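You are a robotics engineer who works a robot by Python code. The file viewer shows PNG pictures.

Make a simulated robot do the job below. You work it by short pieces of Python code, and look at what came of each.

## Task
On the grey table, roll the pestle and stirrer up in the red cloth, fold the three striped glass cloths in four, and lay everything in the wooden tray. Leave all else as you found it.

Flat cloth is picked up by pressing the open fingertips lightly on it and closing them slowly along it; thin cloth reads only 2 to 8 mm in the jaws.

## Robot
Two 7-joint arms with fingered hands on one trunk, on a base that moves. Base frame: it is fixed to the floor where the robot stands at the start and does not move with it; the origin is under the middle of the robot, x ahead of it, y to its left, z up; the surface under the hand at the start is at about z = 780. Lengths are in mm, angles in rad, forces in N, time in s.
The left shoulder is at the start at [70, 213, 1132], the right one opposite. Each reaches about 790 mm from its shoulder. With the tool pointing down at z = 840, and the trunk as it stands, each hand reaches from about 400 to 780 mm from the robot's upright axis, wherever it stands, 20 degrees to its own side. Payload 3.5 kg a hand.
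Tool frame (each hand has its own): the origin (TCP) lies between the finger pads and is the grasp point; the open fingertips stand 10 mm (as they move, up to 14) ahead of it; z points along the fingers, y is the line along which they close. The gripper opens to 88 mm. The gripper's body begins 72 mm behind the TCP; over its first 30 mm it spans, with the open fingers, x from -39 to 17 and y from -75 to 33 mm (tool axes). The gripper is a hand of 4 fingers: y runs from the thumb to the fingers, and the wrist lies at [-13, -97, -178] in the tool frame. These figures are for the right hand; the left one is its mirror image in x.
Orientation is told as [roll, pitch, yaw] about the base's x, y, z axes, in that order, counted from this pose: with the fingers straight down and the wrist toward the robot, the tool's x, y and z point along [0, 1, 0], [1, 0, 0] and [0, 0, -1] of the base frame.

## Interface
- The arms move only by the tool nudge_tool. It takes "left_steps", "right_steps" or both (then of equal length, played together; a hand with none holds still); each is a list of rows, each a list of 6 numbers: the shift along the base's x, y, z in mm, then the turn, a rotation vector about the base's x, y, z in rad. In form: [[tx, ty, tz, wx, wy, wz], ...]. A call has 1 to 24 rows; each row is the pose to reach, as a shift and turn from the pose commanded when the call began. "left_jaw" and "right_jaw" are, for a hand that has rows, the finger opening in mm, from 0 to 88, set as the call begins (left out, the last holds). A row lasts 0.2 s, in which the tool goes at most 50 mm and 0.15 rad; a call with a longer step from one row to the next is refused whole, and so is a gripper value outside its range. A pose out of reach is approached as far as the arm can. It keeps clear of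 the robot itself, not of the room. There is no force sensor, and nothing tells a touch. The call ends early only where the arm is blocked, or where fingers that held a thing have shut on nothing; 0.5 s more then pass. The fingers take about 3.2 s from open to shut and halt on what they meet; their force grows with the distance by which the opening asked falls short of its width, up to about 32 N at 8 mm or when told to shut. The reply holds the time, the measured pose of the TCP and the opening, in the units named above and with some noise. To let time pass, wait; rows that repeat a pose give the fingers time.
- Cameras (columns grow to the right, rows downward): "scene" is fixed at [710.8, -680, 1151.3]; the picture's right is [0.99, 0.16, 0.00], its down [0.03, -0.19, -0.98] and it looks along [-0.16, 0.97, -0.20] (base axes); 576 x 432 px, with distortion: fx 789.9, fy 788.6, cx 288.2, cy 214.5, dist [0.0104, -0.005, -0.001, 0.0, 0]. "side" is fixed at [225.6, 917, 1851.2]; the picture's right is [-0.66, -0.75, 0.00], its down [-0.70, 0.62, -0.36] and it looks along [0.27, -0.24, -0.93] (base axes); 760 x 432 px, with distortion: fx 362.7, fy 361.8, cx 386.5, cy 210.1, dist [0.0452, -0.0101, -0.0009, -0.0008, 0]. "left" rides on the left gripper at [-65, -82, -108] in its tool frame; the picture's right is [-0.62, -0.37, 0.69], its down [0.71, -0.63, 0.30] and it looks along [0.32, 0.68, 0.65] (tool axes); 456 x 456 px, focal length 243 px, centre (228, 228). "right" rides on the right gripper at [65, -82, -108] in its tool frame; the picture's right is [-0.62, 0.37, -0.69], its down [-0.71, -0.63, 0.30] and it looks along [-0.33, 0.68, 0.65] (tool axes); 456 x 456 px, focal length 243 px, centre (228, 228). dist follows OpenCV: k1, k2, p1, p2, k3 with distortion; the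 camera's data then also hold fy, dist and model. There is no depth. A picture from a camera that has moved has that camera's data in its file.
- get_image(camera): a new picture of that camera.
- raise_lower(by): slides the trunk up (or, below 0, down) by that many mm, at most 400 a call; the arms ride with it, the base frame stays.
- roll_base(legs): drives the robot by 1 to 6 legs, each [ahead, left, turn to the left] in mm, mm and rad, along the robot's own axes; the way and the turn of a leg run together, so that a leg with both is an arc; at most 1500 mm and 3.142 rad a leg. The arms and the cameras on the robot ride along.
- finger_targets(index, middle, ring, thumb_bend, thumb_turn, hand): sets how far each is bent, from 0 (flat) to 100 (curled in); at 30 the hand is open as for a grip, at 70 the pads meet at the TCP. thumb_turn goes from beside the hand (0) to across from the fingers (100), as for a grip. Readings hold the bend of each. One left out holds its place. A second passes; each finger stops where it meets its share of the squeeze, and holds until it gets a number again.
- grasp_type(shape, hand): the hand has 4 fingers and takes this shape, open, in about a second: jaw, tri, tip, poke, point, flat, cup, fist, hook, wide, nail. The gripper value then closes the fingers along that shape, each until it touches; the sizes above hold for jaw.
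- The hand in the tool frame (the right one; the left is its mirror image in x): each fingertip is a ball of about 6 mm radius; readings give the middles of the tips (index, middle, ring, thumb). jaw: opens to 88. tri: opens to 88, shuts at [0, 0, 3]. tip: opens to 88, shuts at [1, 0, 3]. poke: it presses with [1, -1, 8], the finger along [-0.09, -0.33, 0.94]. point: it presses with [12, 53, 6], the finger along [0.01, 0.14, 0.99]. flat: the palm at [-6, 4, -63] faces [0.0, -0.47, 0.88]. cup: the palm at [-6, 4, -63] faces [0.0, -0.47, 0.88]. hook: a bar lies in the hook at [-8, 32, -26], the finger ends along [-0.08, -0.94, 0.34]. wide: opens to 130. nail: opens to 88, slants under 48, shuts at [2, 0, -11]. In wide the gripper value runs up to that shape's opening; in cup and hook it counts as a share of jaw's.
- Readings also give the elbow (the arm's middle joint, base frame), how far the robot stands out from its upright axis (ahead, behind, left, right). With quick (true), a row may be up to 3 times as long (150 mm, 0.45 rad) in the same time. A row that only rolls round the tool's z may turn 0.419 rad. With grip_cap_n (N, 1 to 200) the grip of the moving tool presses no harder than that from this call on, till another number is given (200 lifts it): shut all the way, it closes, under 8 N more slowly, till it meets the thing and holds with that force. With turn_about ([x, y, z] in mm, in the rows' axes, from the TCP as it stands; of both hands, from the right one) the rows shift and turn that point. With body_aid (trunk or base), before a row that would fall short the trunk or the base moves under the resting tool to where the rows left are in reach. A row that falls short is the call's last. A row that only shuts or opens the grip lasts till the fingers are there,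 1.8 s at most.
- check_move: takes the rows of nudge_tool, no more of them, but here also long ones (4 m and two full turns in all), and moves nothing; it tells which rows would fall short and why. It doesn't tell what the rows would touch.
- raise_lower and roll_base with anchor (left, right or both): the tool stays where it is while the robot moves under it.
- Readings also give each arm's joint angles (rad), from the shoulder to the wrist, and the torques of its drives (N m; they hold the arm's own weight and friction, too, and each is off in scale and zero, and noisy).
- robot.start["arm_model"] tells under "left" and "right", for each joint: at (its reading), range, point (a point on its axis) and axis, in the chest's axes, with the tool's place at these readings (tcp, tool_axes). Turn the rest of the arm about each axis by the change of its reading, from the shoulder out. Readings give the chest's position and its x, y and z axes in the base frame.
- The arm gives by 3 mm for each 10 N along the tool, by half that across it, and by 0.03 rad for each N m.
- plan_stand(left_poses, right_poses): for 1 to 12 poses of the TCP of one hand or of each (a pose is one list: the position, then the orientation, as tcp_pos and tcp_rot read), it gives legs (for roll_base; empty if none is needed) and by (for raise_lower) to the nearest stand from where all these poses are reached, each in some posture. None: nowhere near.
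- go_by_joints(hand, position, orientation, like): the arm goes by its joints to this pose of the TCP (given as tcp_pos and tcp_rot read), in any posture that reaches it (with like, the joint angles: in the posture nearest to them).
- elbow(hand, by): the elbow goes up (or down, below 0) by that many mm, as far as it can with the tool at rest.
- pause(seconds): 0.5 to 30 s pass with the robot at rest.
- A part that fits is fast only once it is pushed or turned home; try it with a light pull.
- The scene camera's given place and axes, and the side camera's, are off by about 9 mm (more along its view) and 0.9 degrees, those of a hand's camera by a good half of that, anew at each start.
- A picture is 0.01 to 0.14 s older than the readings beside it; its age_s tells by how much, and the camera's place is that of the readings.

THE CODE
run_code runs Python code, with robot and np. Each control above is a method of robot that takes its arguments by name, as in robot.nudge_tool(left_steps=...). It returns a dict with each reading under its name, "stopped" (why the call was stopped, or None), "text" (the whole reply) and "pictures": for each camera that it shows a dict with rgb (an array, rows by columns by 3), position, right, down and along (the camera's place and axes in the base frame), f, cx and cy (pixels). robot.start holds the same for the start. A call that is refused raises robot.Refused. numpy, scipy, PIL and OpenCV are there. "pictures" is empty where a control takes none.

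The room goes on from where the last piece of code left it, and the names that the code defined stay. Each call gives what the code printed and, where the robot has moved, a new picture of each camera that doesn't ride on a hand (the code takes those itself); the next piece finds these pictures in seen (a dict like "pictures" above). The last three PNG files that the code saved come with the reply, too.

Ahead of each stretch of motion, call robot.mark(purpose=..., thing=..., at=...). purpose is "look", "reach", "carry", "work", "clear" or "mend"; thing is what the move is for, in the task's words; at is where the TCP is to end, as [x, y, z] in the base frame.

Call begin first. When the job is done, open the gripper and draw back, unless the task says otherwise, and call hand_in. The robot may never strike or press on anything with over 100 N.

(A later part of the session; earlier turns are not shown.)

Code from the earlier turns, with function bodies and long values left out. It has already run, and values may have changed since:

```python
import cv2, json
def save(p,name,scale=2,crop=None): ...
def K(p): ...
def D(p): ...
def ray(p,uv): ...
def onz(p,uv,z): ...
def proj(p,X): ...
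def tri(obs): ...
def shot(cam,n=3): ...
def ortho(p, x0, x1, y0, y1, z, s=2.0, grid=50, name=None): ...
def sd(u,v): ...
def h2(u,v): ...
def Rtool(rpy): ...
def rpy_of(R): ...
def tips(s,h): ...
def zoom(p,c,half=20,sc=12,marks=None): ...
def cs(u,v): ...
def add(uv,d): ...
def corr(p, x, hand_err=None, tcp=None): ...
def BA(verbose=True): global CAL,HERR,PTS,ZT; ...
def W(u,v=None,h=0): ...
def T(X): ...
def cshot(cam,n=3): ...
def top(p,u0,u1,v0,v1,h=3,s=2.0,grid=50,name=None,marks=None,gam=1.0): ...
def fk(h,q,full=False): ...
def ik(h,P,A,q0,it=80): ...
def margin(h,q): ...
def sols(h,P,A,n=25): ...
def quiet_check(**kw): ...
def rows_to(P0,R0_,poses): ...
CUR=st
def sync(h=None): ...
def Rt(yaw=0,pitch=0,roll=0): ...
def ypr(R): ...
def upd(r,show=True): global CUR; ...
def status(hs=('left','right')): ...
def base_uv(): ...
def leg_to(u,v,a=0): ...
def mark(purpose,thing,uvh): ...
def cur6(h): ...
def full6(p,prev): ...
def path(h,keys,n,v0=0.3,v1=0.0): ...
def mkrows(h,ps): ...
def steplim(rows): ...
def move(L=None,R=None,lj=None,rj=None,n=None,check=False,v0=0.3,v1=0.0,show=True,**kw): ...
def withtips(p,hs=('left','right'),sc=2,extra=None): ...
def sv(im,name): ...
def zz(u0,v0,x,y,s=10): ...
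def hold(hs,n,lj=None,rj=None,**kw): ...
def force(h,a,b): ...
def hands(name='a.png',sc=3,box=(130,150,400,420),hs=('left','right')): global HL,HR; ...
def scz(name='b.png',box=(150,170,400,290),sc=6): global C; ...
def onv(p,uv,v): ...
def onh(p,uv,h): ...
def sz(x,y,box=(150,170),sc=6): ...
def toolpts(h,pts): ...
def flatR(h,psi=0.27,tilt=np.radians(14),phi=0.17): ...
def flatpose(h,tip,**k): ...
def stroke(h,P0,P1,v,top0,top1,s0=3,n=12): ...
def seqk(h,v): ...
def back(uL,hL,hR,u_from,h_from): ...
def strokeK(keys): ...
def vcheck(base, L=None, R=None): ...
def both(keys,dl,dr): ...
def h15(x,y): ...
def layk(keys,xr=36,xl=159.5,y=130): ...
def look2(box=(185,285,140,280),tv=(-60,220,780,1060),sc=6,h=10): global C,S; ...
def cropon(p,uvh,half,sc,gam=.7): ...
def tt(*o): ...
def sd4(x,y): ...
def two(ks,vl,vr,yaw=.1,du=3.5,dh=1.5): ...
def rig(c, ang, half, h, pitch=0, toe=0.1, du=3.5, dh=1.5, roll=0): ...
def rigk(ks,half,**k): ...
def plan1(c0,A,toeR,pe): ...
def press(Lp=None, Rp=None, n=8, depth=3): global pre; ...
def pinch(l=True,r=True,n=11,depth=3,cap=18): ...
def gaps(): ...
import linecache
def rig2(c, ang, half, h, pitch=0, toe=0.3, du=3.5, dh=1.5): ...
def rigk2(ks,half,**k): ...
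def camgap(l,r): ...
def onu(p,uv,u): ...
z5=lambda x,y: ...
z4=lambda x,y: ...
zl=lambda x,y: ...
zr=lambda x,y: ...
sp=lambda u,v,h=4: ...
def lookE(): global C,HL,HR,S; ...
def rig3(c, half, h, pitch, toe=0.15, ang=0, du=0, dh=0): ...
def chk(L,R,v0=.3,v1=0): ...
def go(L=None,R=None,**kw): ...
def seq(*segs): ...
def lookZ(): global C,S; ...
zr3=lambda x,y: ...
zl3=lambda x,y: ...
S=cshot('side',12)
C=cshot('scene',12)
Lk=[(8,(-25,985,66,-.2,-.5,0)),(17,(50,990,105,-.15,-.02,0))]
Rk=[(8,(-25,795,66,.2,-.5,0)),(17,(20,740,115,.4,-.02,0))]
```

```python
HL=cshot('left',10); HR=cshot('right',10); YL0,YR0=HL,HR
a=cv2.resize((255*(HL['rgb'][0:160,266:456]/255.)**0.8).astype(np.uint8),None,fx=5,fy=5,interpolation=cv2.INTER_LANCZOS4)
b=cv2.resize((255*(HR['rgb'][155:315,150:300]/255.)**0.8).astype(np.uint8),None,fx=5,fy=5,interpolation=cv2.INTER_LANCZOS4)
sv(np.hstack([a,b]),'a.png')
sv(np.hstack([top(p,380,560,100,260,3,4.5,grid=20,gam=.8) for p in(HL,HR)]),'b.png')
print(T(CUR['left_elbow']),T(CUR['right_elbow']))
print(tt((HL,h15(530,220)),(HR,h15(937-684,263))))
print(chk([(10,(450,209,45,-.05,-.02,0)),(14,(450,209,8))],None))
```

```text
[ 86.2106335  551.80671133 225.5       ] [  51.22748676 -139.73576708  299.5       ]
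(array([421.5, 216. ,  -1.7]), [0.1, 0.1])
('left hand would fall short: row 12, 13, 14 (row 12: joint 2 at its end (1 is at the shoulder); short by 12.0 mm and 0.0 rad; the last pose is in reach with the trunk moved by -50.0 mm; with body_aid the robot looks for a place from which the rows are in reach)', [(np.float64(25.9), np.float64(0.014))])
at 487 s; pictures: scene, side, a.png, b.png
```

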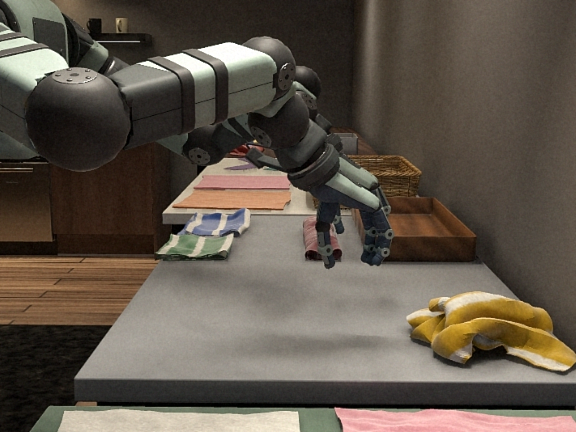

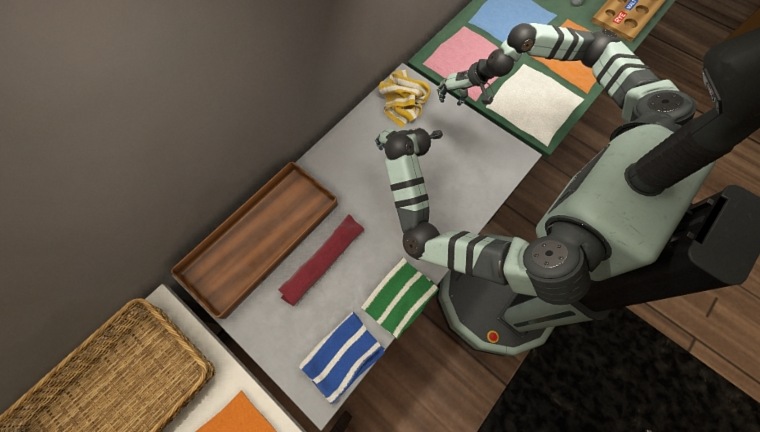

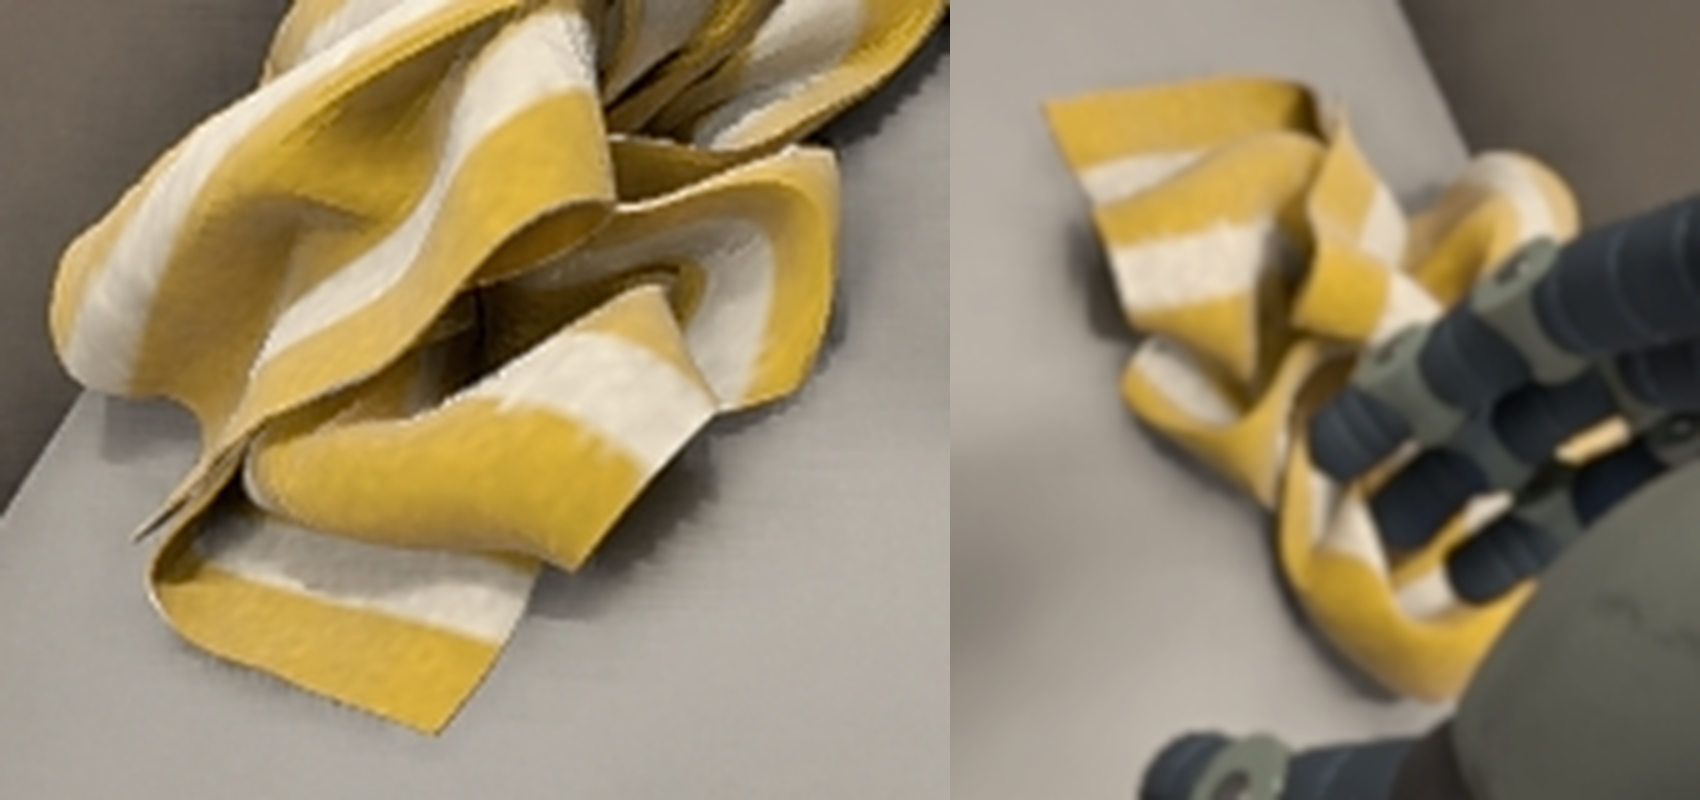

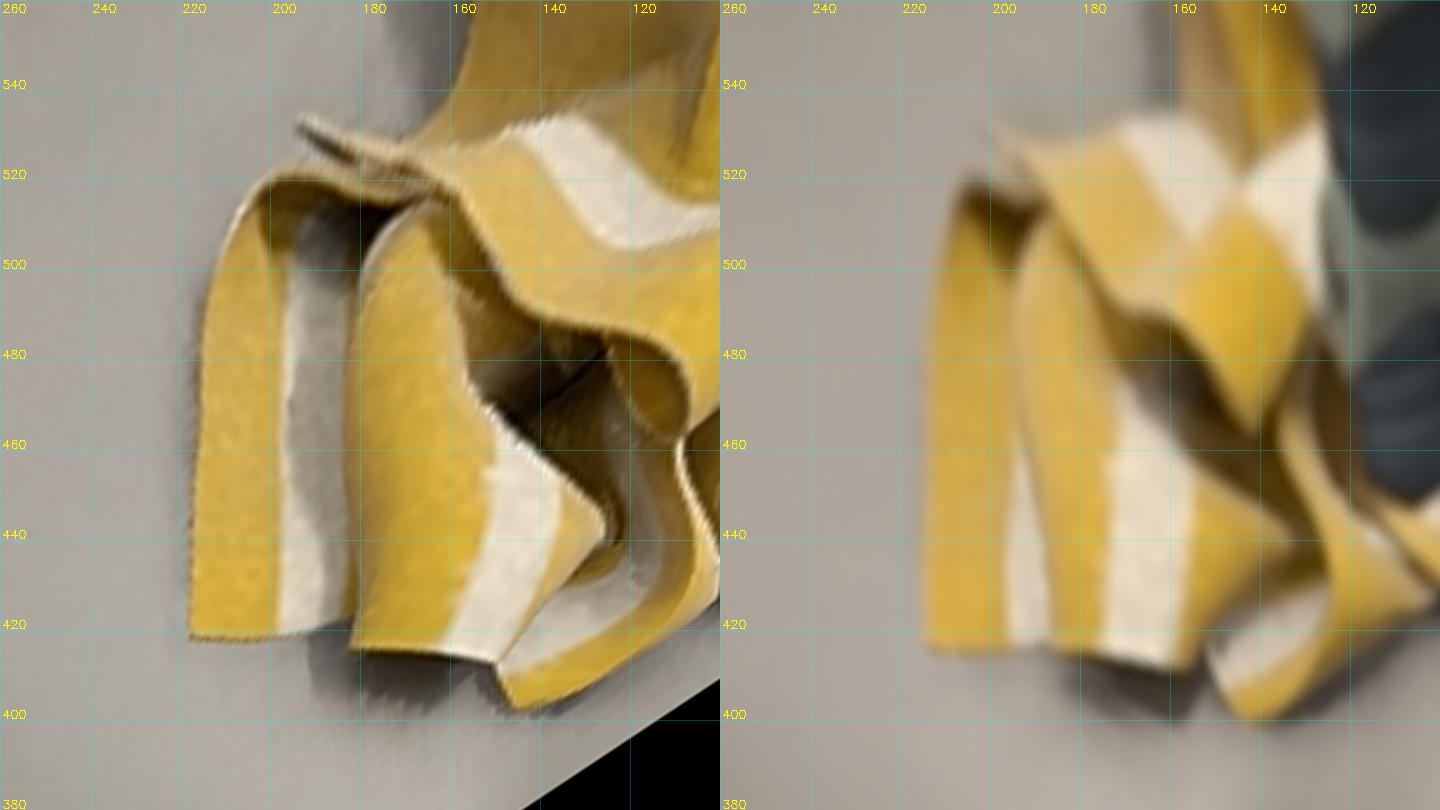

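```python
for yw,p in((-.2,-.02),(-.3,-.02),(-.45,-.02)):
    print(yw,chk([(10,(447,201,45,yw,p,0)),(14,(447,201,8))],None))
def bestq(h,pose):
    P_=W(pose[:3]); A_=Rt(*pose[3:]); Cx=np.array(CUR['chest axes']); 
    return P_,A_
print(robot.plan_stand(left_poses=[list(W((450,203,8)))+list(rpy_of(Rt(-.05,-.02,0)))])['text'][:400])
```

```text
-0.2 ('left hand would fall short: row 13, 14 (row 13: joint 2, 3 at its end (1 is at the shoulder); short by 11.0 mm and 0.0 rad; the last pose is in reach with the trunk moved by -50.0 mm; with body_aid the robot looks for a place from which the rows are in reach)', [(np.float64(26.5), np.float64(0.007))])
-0.3 ('left hand would fall short: row 13, 14 (row 13: joint 3 at its end (1 is at the shoulder); short by 11.0 mm and 0.0 rad; the last pose is in reach with the trunk moved by -50.0 mm; with body_aid the robot looks for a place from which the rows are in reach)', [(np.float64(26.5), np.float64(0.021))])
-0.45 ('left hand would fall short: row 12, 13, 14 (row 12: joint 3 at its end (1 is at the shoulder); short by 13.0 mm and 0.0 rad; the last pose is in reach with the trunk moved by -50.0 mm; with body_aid the robot looks for a place from which the rows are in reach)', [(np.float64(26.5), np.float64(0.043))])
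legs: [[0.0, 0.0, -0.524]]
by: -100.0
at 487 s; pictures: scene, side
```

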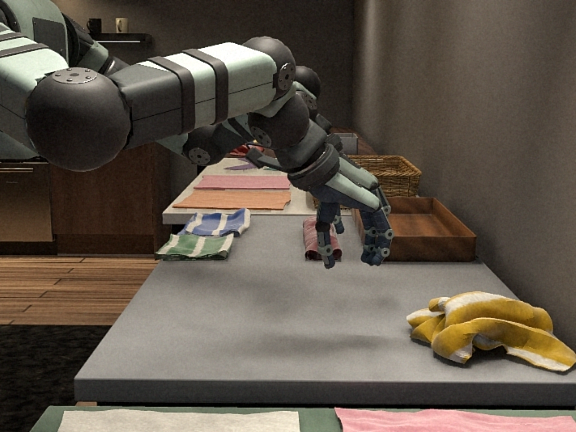

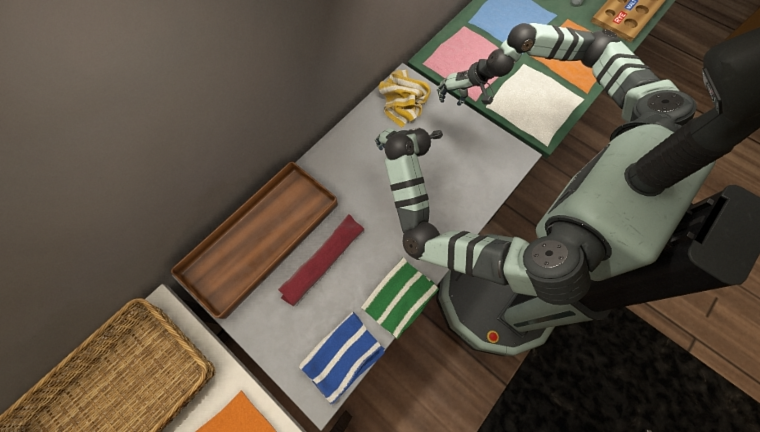

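```python
upd(robot.raise_lower(by=-45),False); sync(); status()
Lk=[(9,(448,203,42,-.1,-.02,0))]
print(chk(Lk+[(13,(449,203,8))],None))
go(Lk,None)
HL=cshot('left',4); HR=cshot('right',4); tl=T(tips(CUR,'left')); print(tl.round(1))
sv(np.hstack([top(p,380,560,100,260,3,4.5,grid=20,gam=.8,marks=tl) for p in(HL,HR)]),'b.png'); hands(sc=1.8,box=(0,0,456,456))
```

```text
t488.6 L uvh [347.2 351.   59.4] err [0. 0. 0.] ypr [-0.15 -0.02  0.  ] open 38.9 q [ 0.91  0.29  2.52  1.53  1.45  1.12 -1.22] tiph [56.1 57.4 59.2 57.3]
t488.6 R uvh [318.  102.5  69.3] err [0. 0. 0.] ypr [ 0.41 -0.02  0.  ] open 38.6 q [ 1.11  0.82  2.11  1.8   1.16  0.52 -1.31] tiph [66.2 66.8 68.8 66.2]
('every row is in reach', [(np.float64(28.2), np.float64(0.008))])
t491.6 L uvh [448.9 204.9  42.6] err [0.9 1.9 0.6] ypr [-0.1  -0.02  0.  ] open 38.9 q [ 1.3  -0.25  2.09  0.43  0.68  0.78 -1.68] tiph [39.4 40.7 42.5 40.3]
[[473.1 196.9  39.4]
 [475.8 210.7  40.7]
 [477.8 225.   42.5]
 [422.9 208.5  40.3]]
at 492 s; pictures: scene, side, b.png, a.png
```

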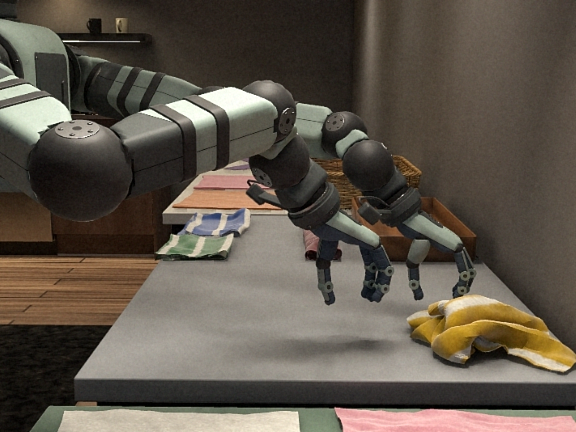

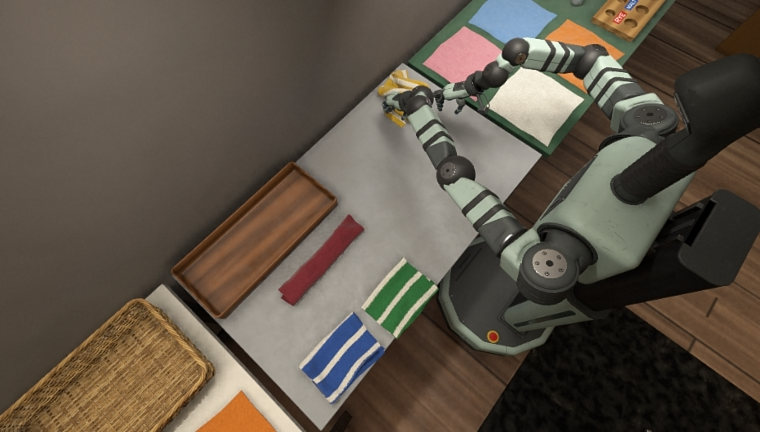

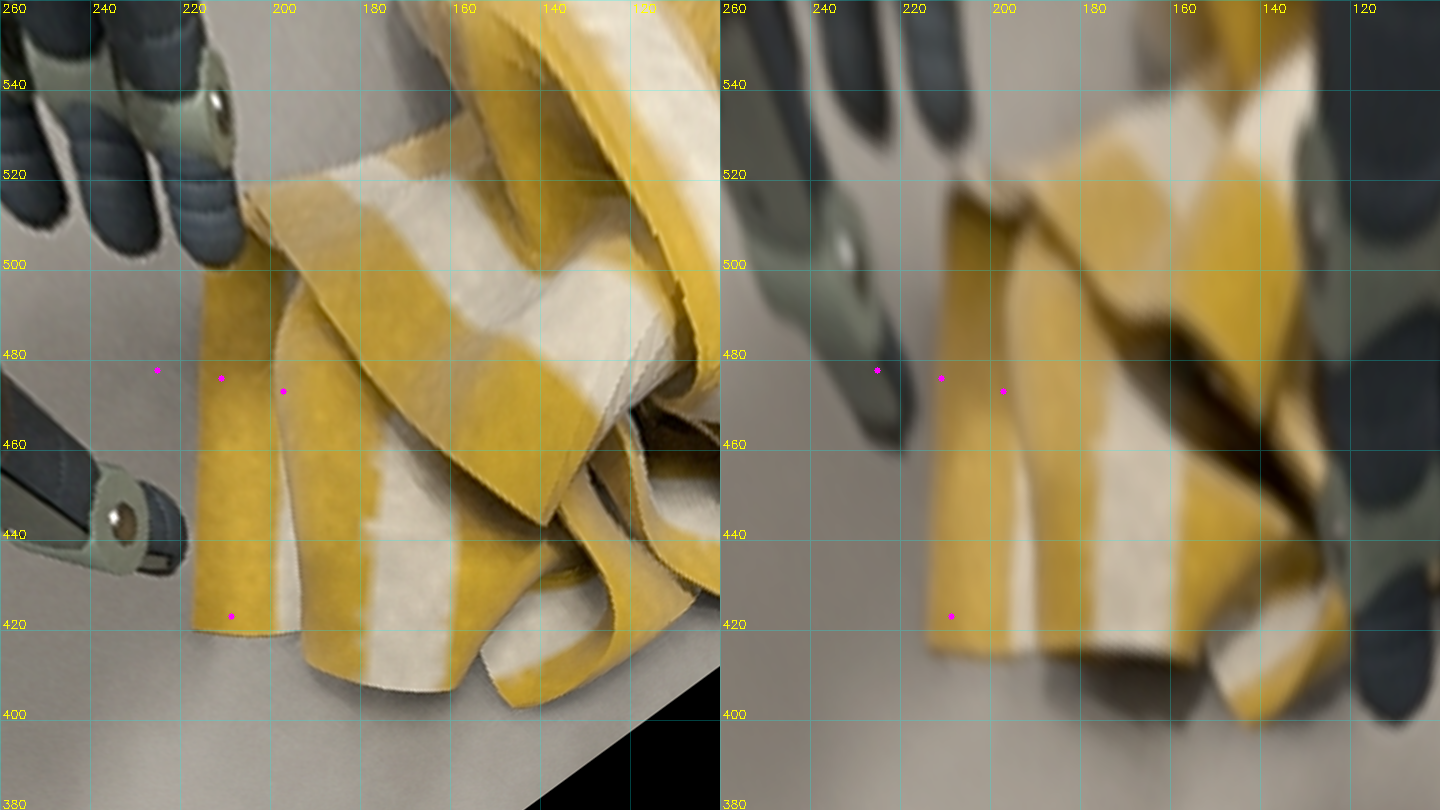

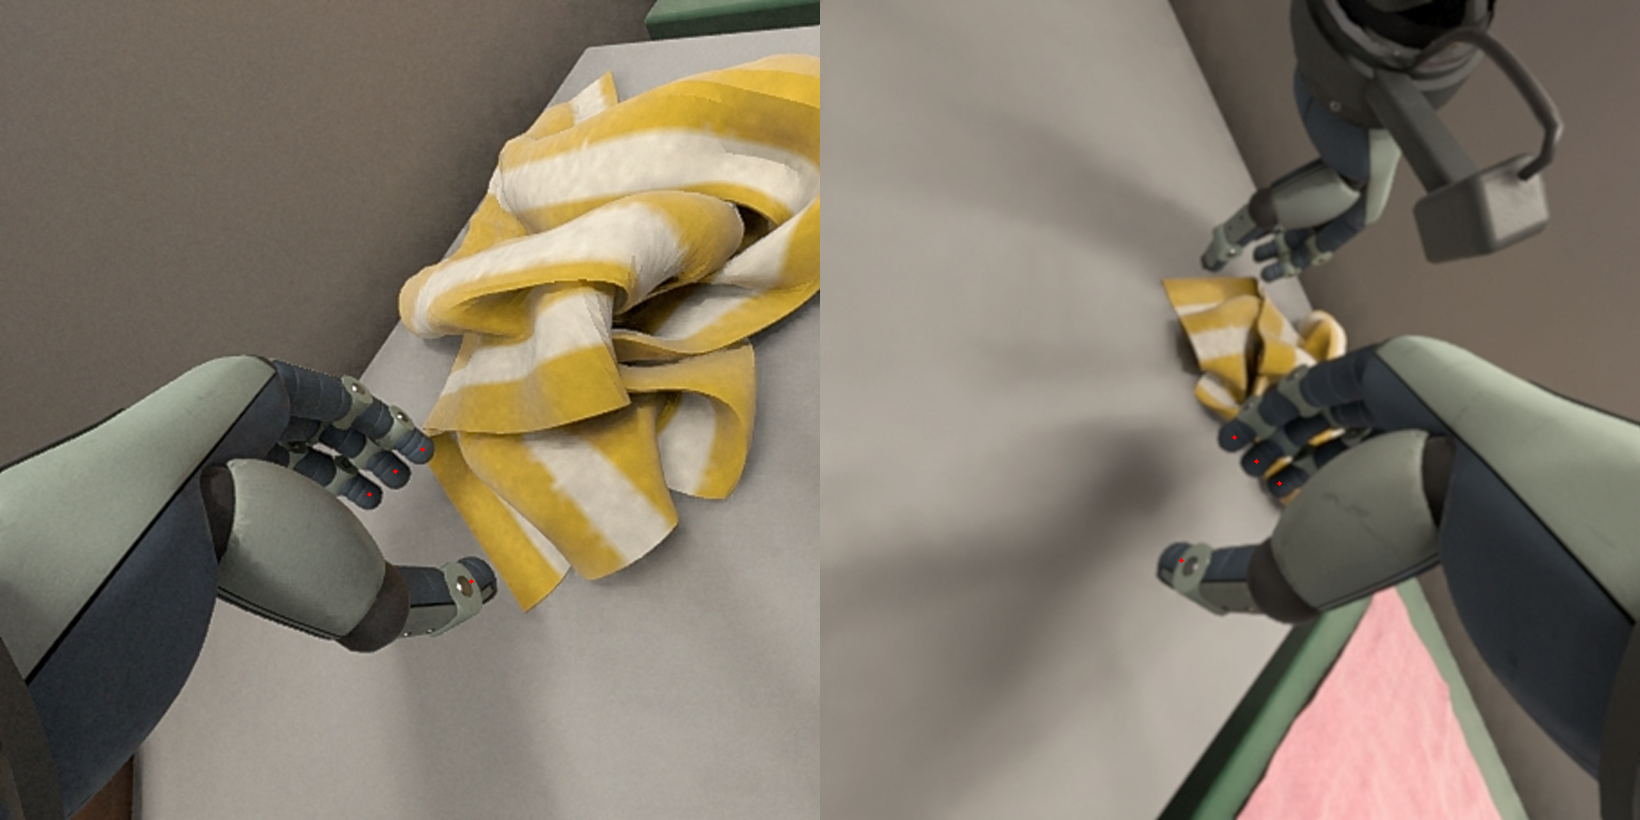

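```python
pre=CUR
go([(7,(453,202.5,8,-.1,-.02,0))],[(7,(275,55,80,.5))])
print(force('left',pre,CUR)[0],T(tips(CUR,'left')).round(1))
hands(sc=1.8,box=(0,0,456,456))
```

```text
t494.2 L uvh [453.7 203.3  10.4] err [0.7 0.8 2.4] ypr [-0.11 -0.02  0.  ] open 38.6 q [ 1.24 -0.34  2.3   0.23  0.37  0.76 -2.08] tiph [ 7.1  8.4 10.2  6.9]
t494.2 R uvh [275.2  54.9  80.8] err [ 0.2 -0.1  0.8] ypr [ 0.5  -0.02  0.  ] open 38.6 q [ 1.11  1.06  2.09  1.98  1.1   0.36 -1.36] tiph [77.7 78.3 80.2 77.7]
[0.4 0.6 2.9] [[477.9 195.2   7.1]
 [480.6 209.    8.4]
 [482.6 223.2  10.2]
 [427.4 205.3   6.9]]
at 494 s; pictures: scene, side, a.png
```

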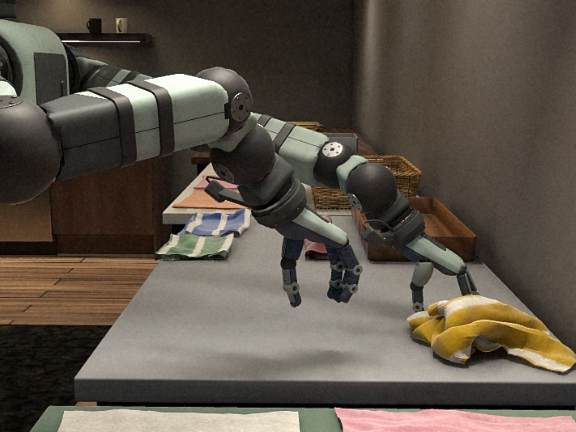

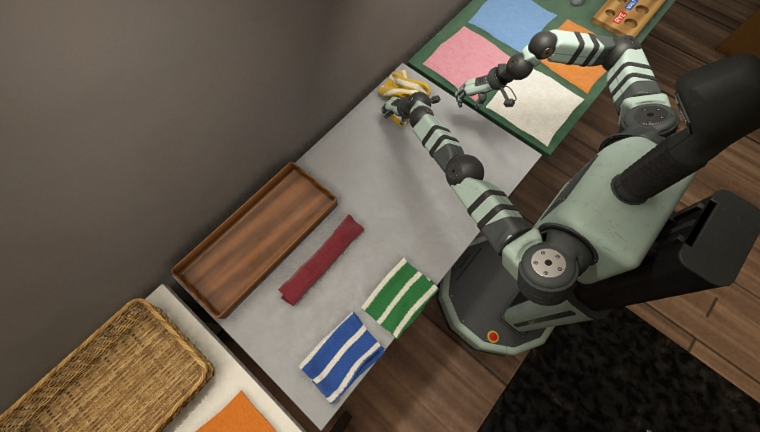

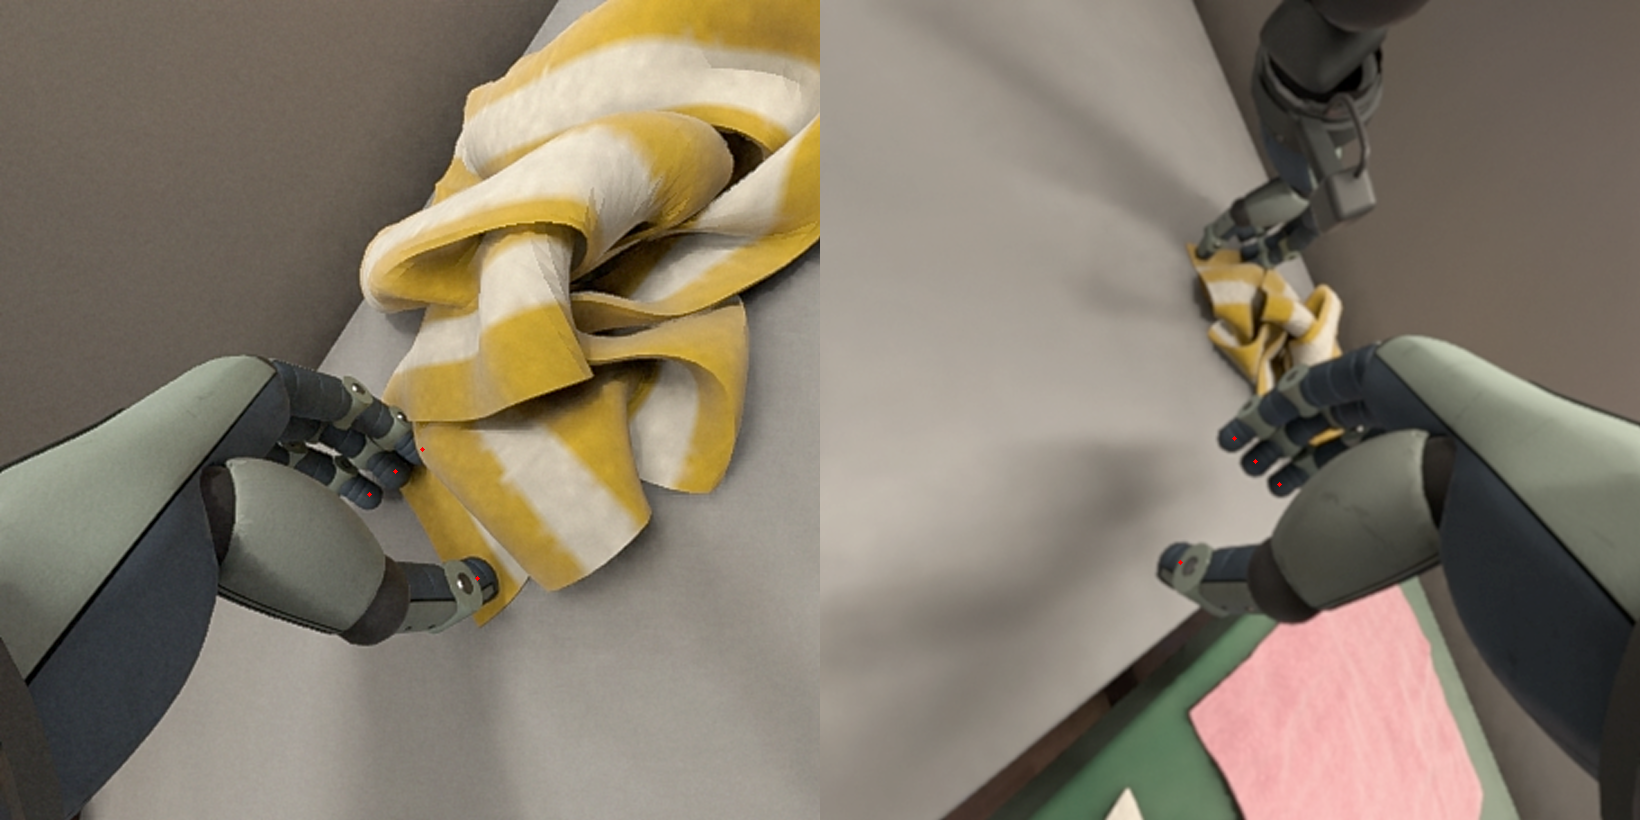

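```python
mark('work','yellow striped glass cloth',(453,203,10))
go([(1,(None,None,6.8)),(10,())],None,lj=0,grip_cap_n=18); gaps()
hands(sc=1.8,box=(0,0,456,456))
```

```text
t496.7 L uvh [454.2 202.9  10.5] err [1.2 0.4 3.7] ypr [-0.1  -0.02  0.  ] open 0.0 q [ 1.23 -0.34  2.33  0.24  0.33  0.78 -2.13] tiph [7.1 7.3 9.9 7.4]
left [[-5.6, 1.7, 3.4], [9.7, 3.4, 3.3], [23.7, -1.1, 0.6], [1.0, -7.5, 2.9]] gap [11.3 14. ]
right [[3.7, 27.0, 3.6], [-9.4, 26.7, 3.0], [-22.6, 25.9, 1.0], [0.2, -25.3, 2.6]] gap [52.4 52.9]
at 497 s; pictures: scene, side, a.png
```

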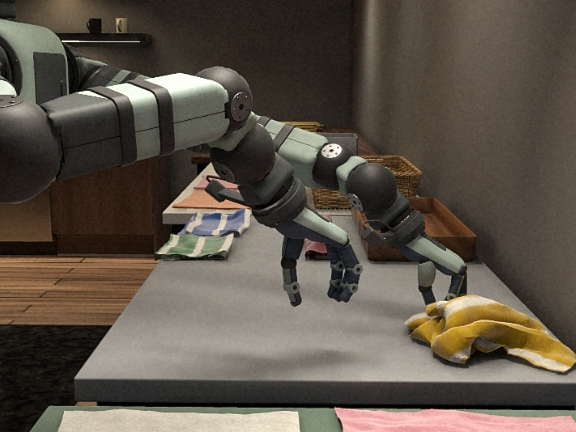

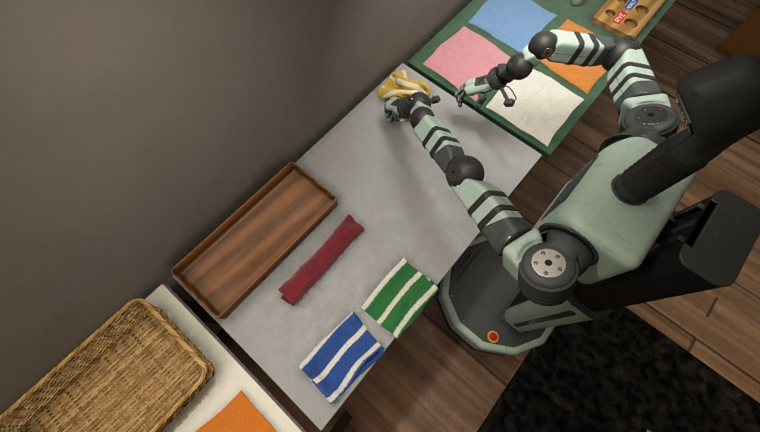

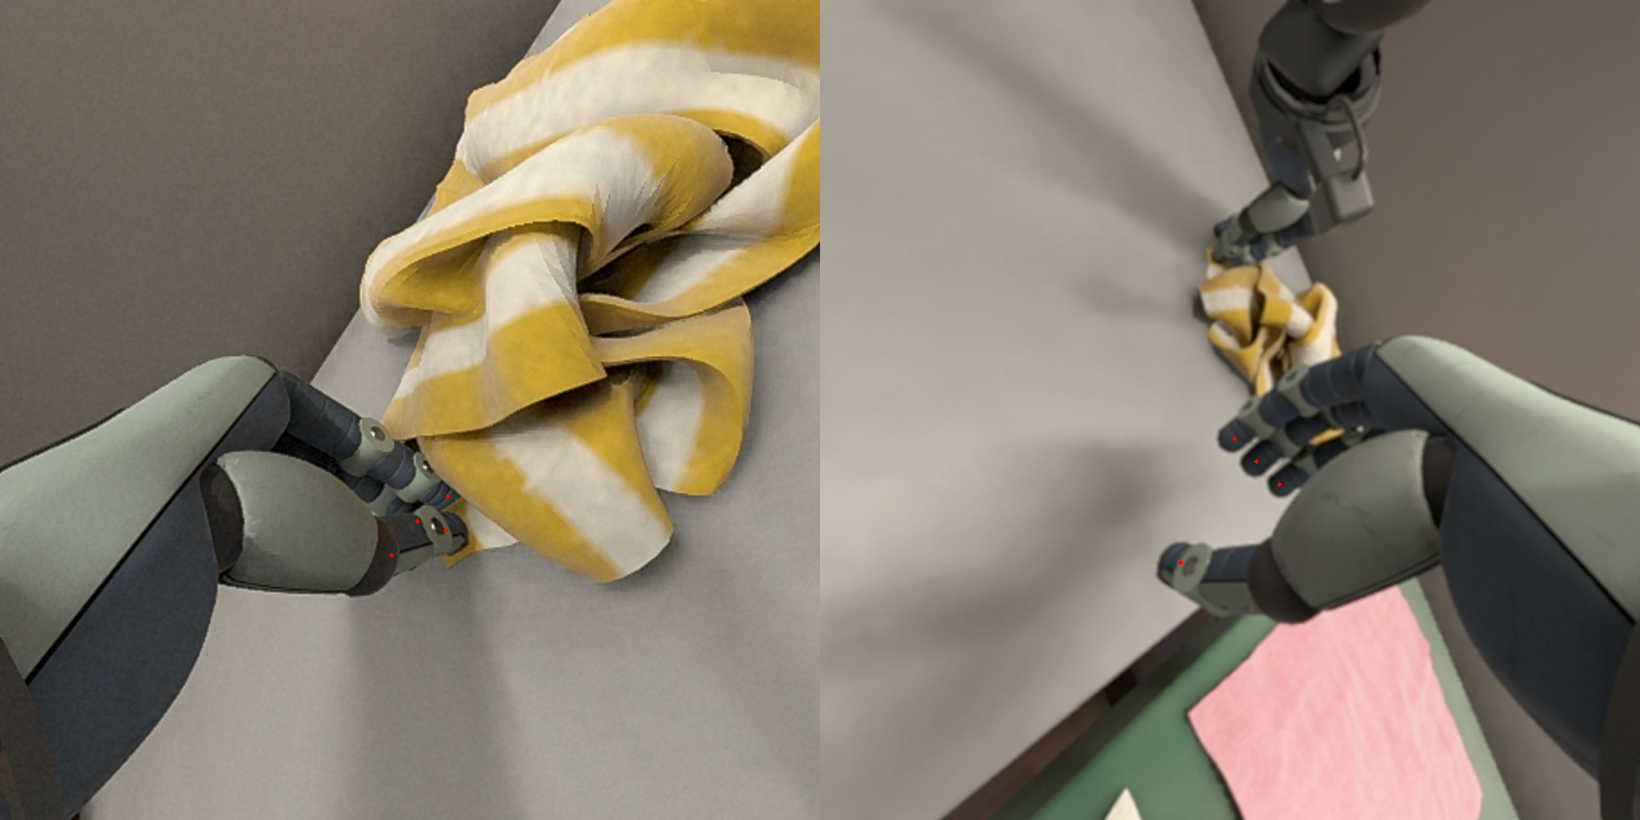

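```python
mark('work','yellow striped glass cloth',(345,400,90))
go([(4,(440,215,50)),(16,(345,400,95,-.1,-.05,0))],None); gaps()
S=cshot('side',6);C=cshot('scene',6); hands(sc=1.8,box=(0,0,456,456))
sv(np.hstack([top(S,200,620,-10,470,10,1.9,grid=50,gam=.8),cropon(C,(430,200,40),133,3)]),'b.png')
```

```text
t501.0 L uvh [345.2 401.2  95. ] err [0.2 1.2 0. ] ypr [-0.1  -0.05  0.  ] open 0.0 q [ 1.45  0.63  1.75  1.72  1.24  0.64 -0.75] tiph [91.7 91.9 94.4 91.5]
left [[-5.6, 1.7, 3.4], [9.7, 3.4, 3.3], [23.7, -1.1, 0.6], [0.9, -5.8, 3.2]] gap [ 9.9 12.7]
right [[3.7, 27.0, 3.6], [-9.4, 26.7, 3.0], [-22.6, 25.9, 1.0], [0.2, -25.3, 2.6]] gap [52.4 52.9]
at 501 s; pictures: scene, side, a.png, b.png
```

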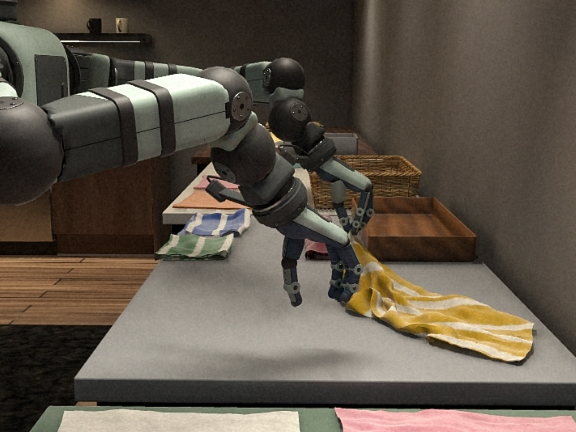

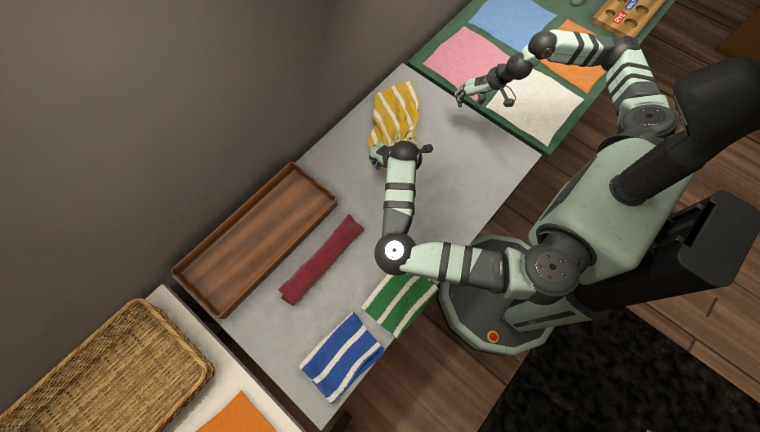

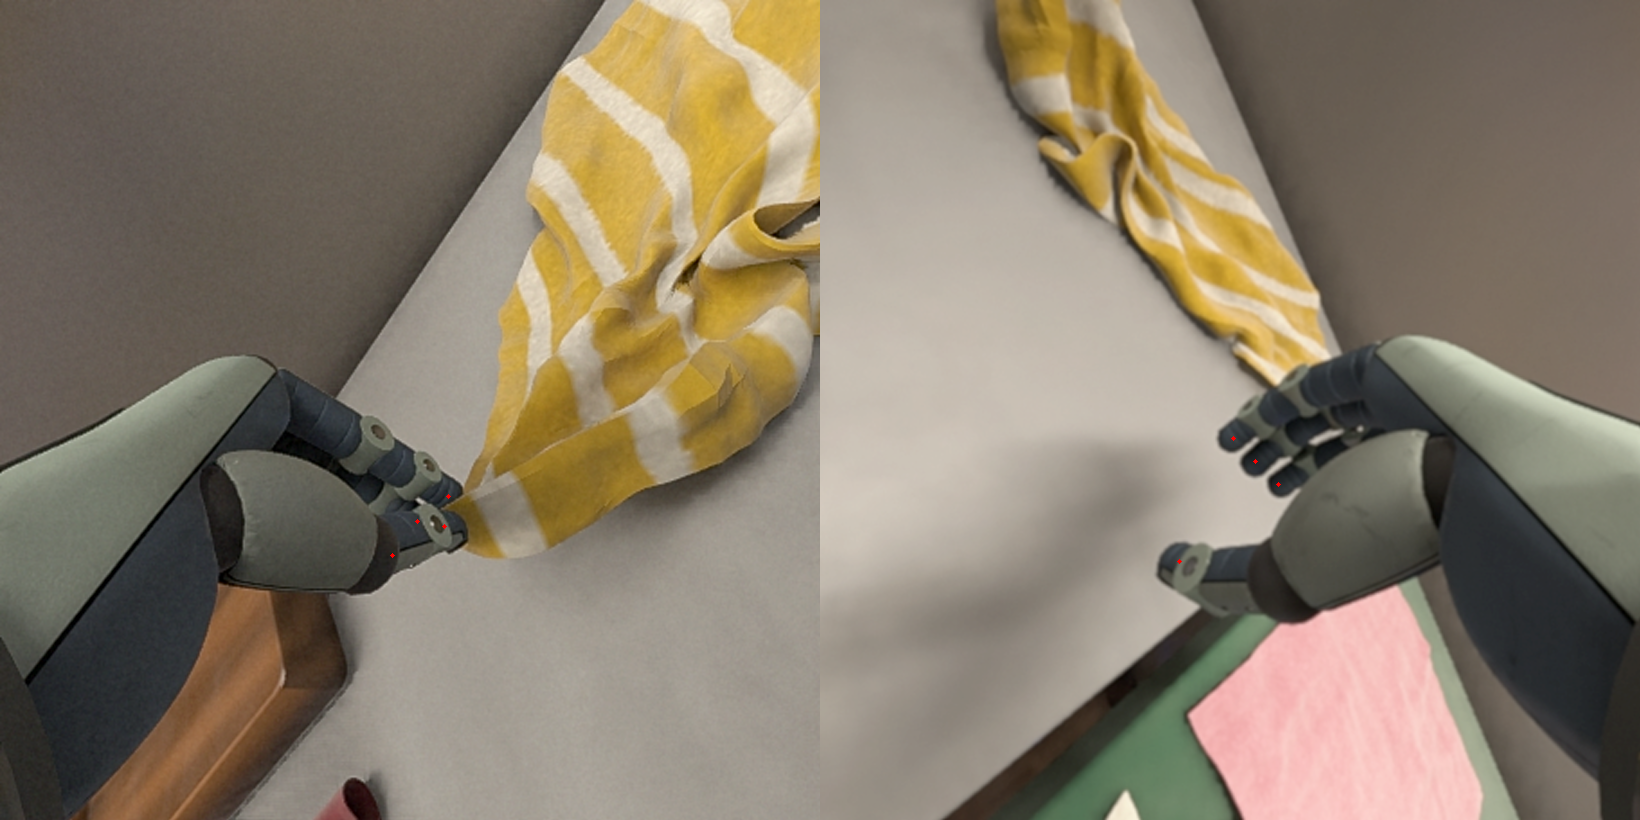

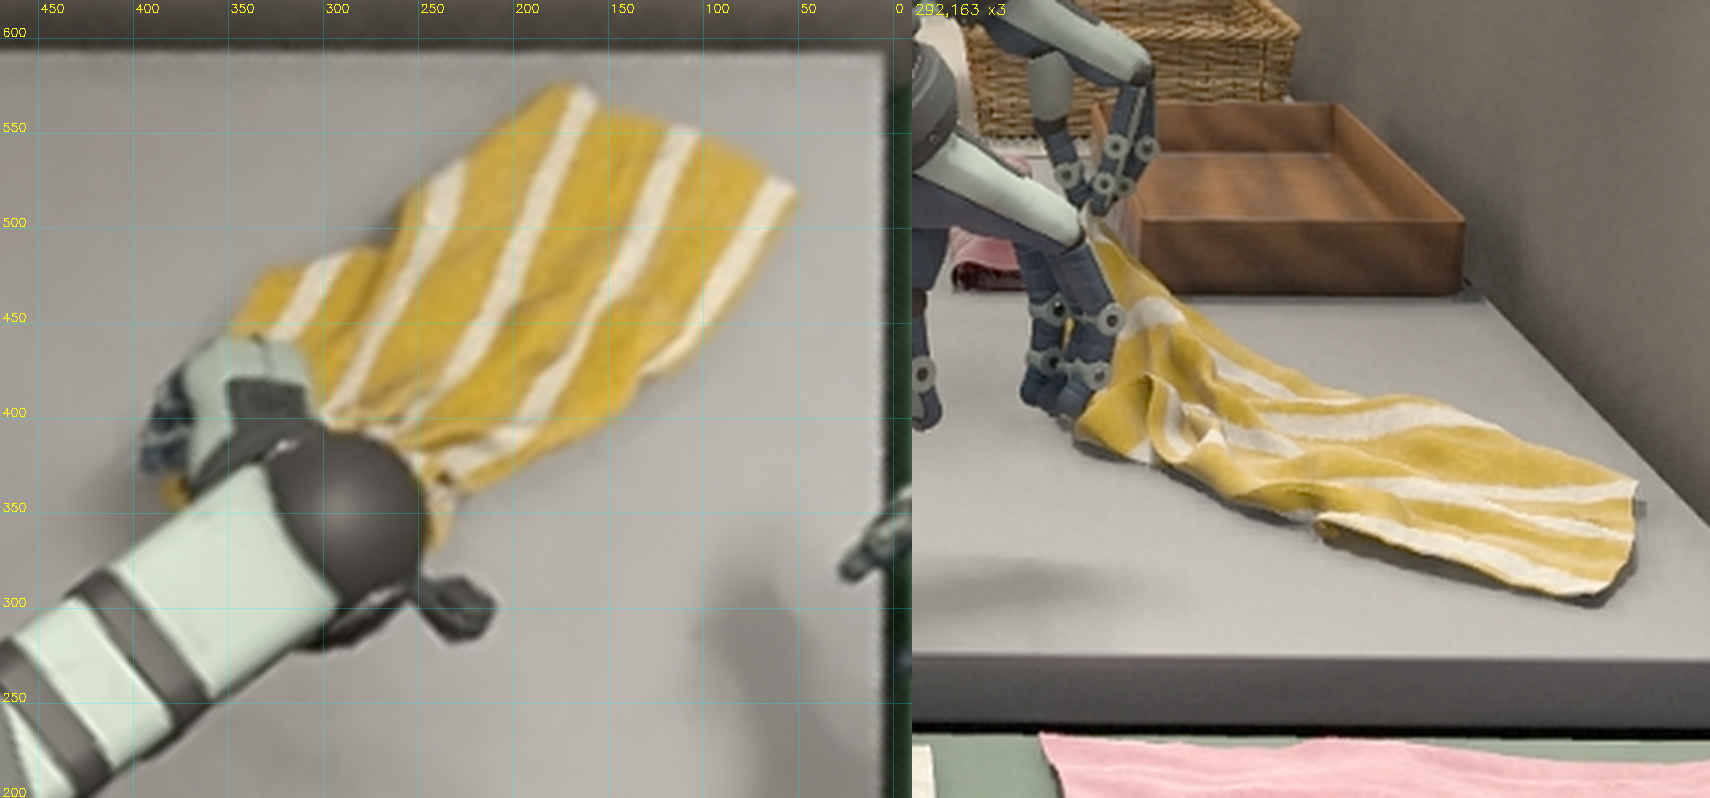

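```python
HL=cshot('left',6); S=cshot('side',12)
sv(np.hstack([top(S,380,600,20,380,3,2.6,grid=20,gam=.8),top(HL,380,600,100,380,3,2.6,grid=20,gam=.8)]),'a.png')
sv(cv2.resize((255*(HL['rgb'][0:320,200:456]/255.)**0.8).astype(np.uint8),None,fx=3.5,fy=3.5,interpolation=cv2.INTER_LANCZOS4),'b.png')
sv(cropon(C,(480,150,10),90,6),'c.png')
```

```text
at 501 s; pictures: a.png, b.png, c.png
```

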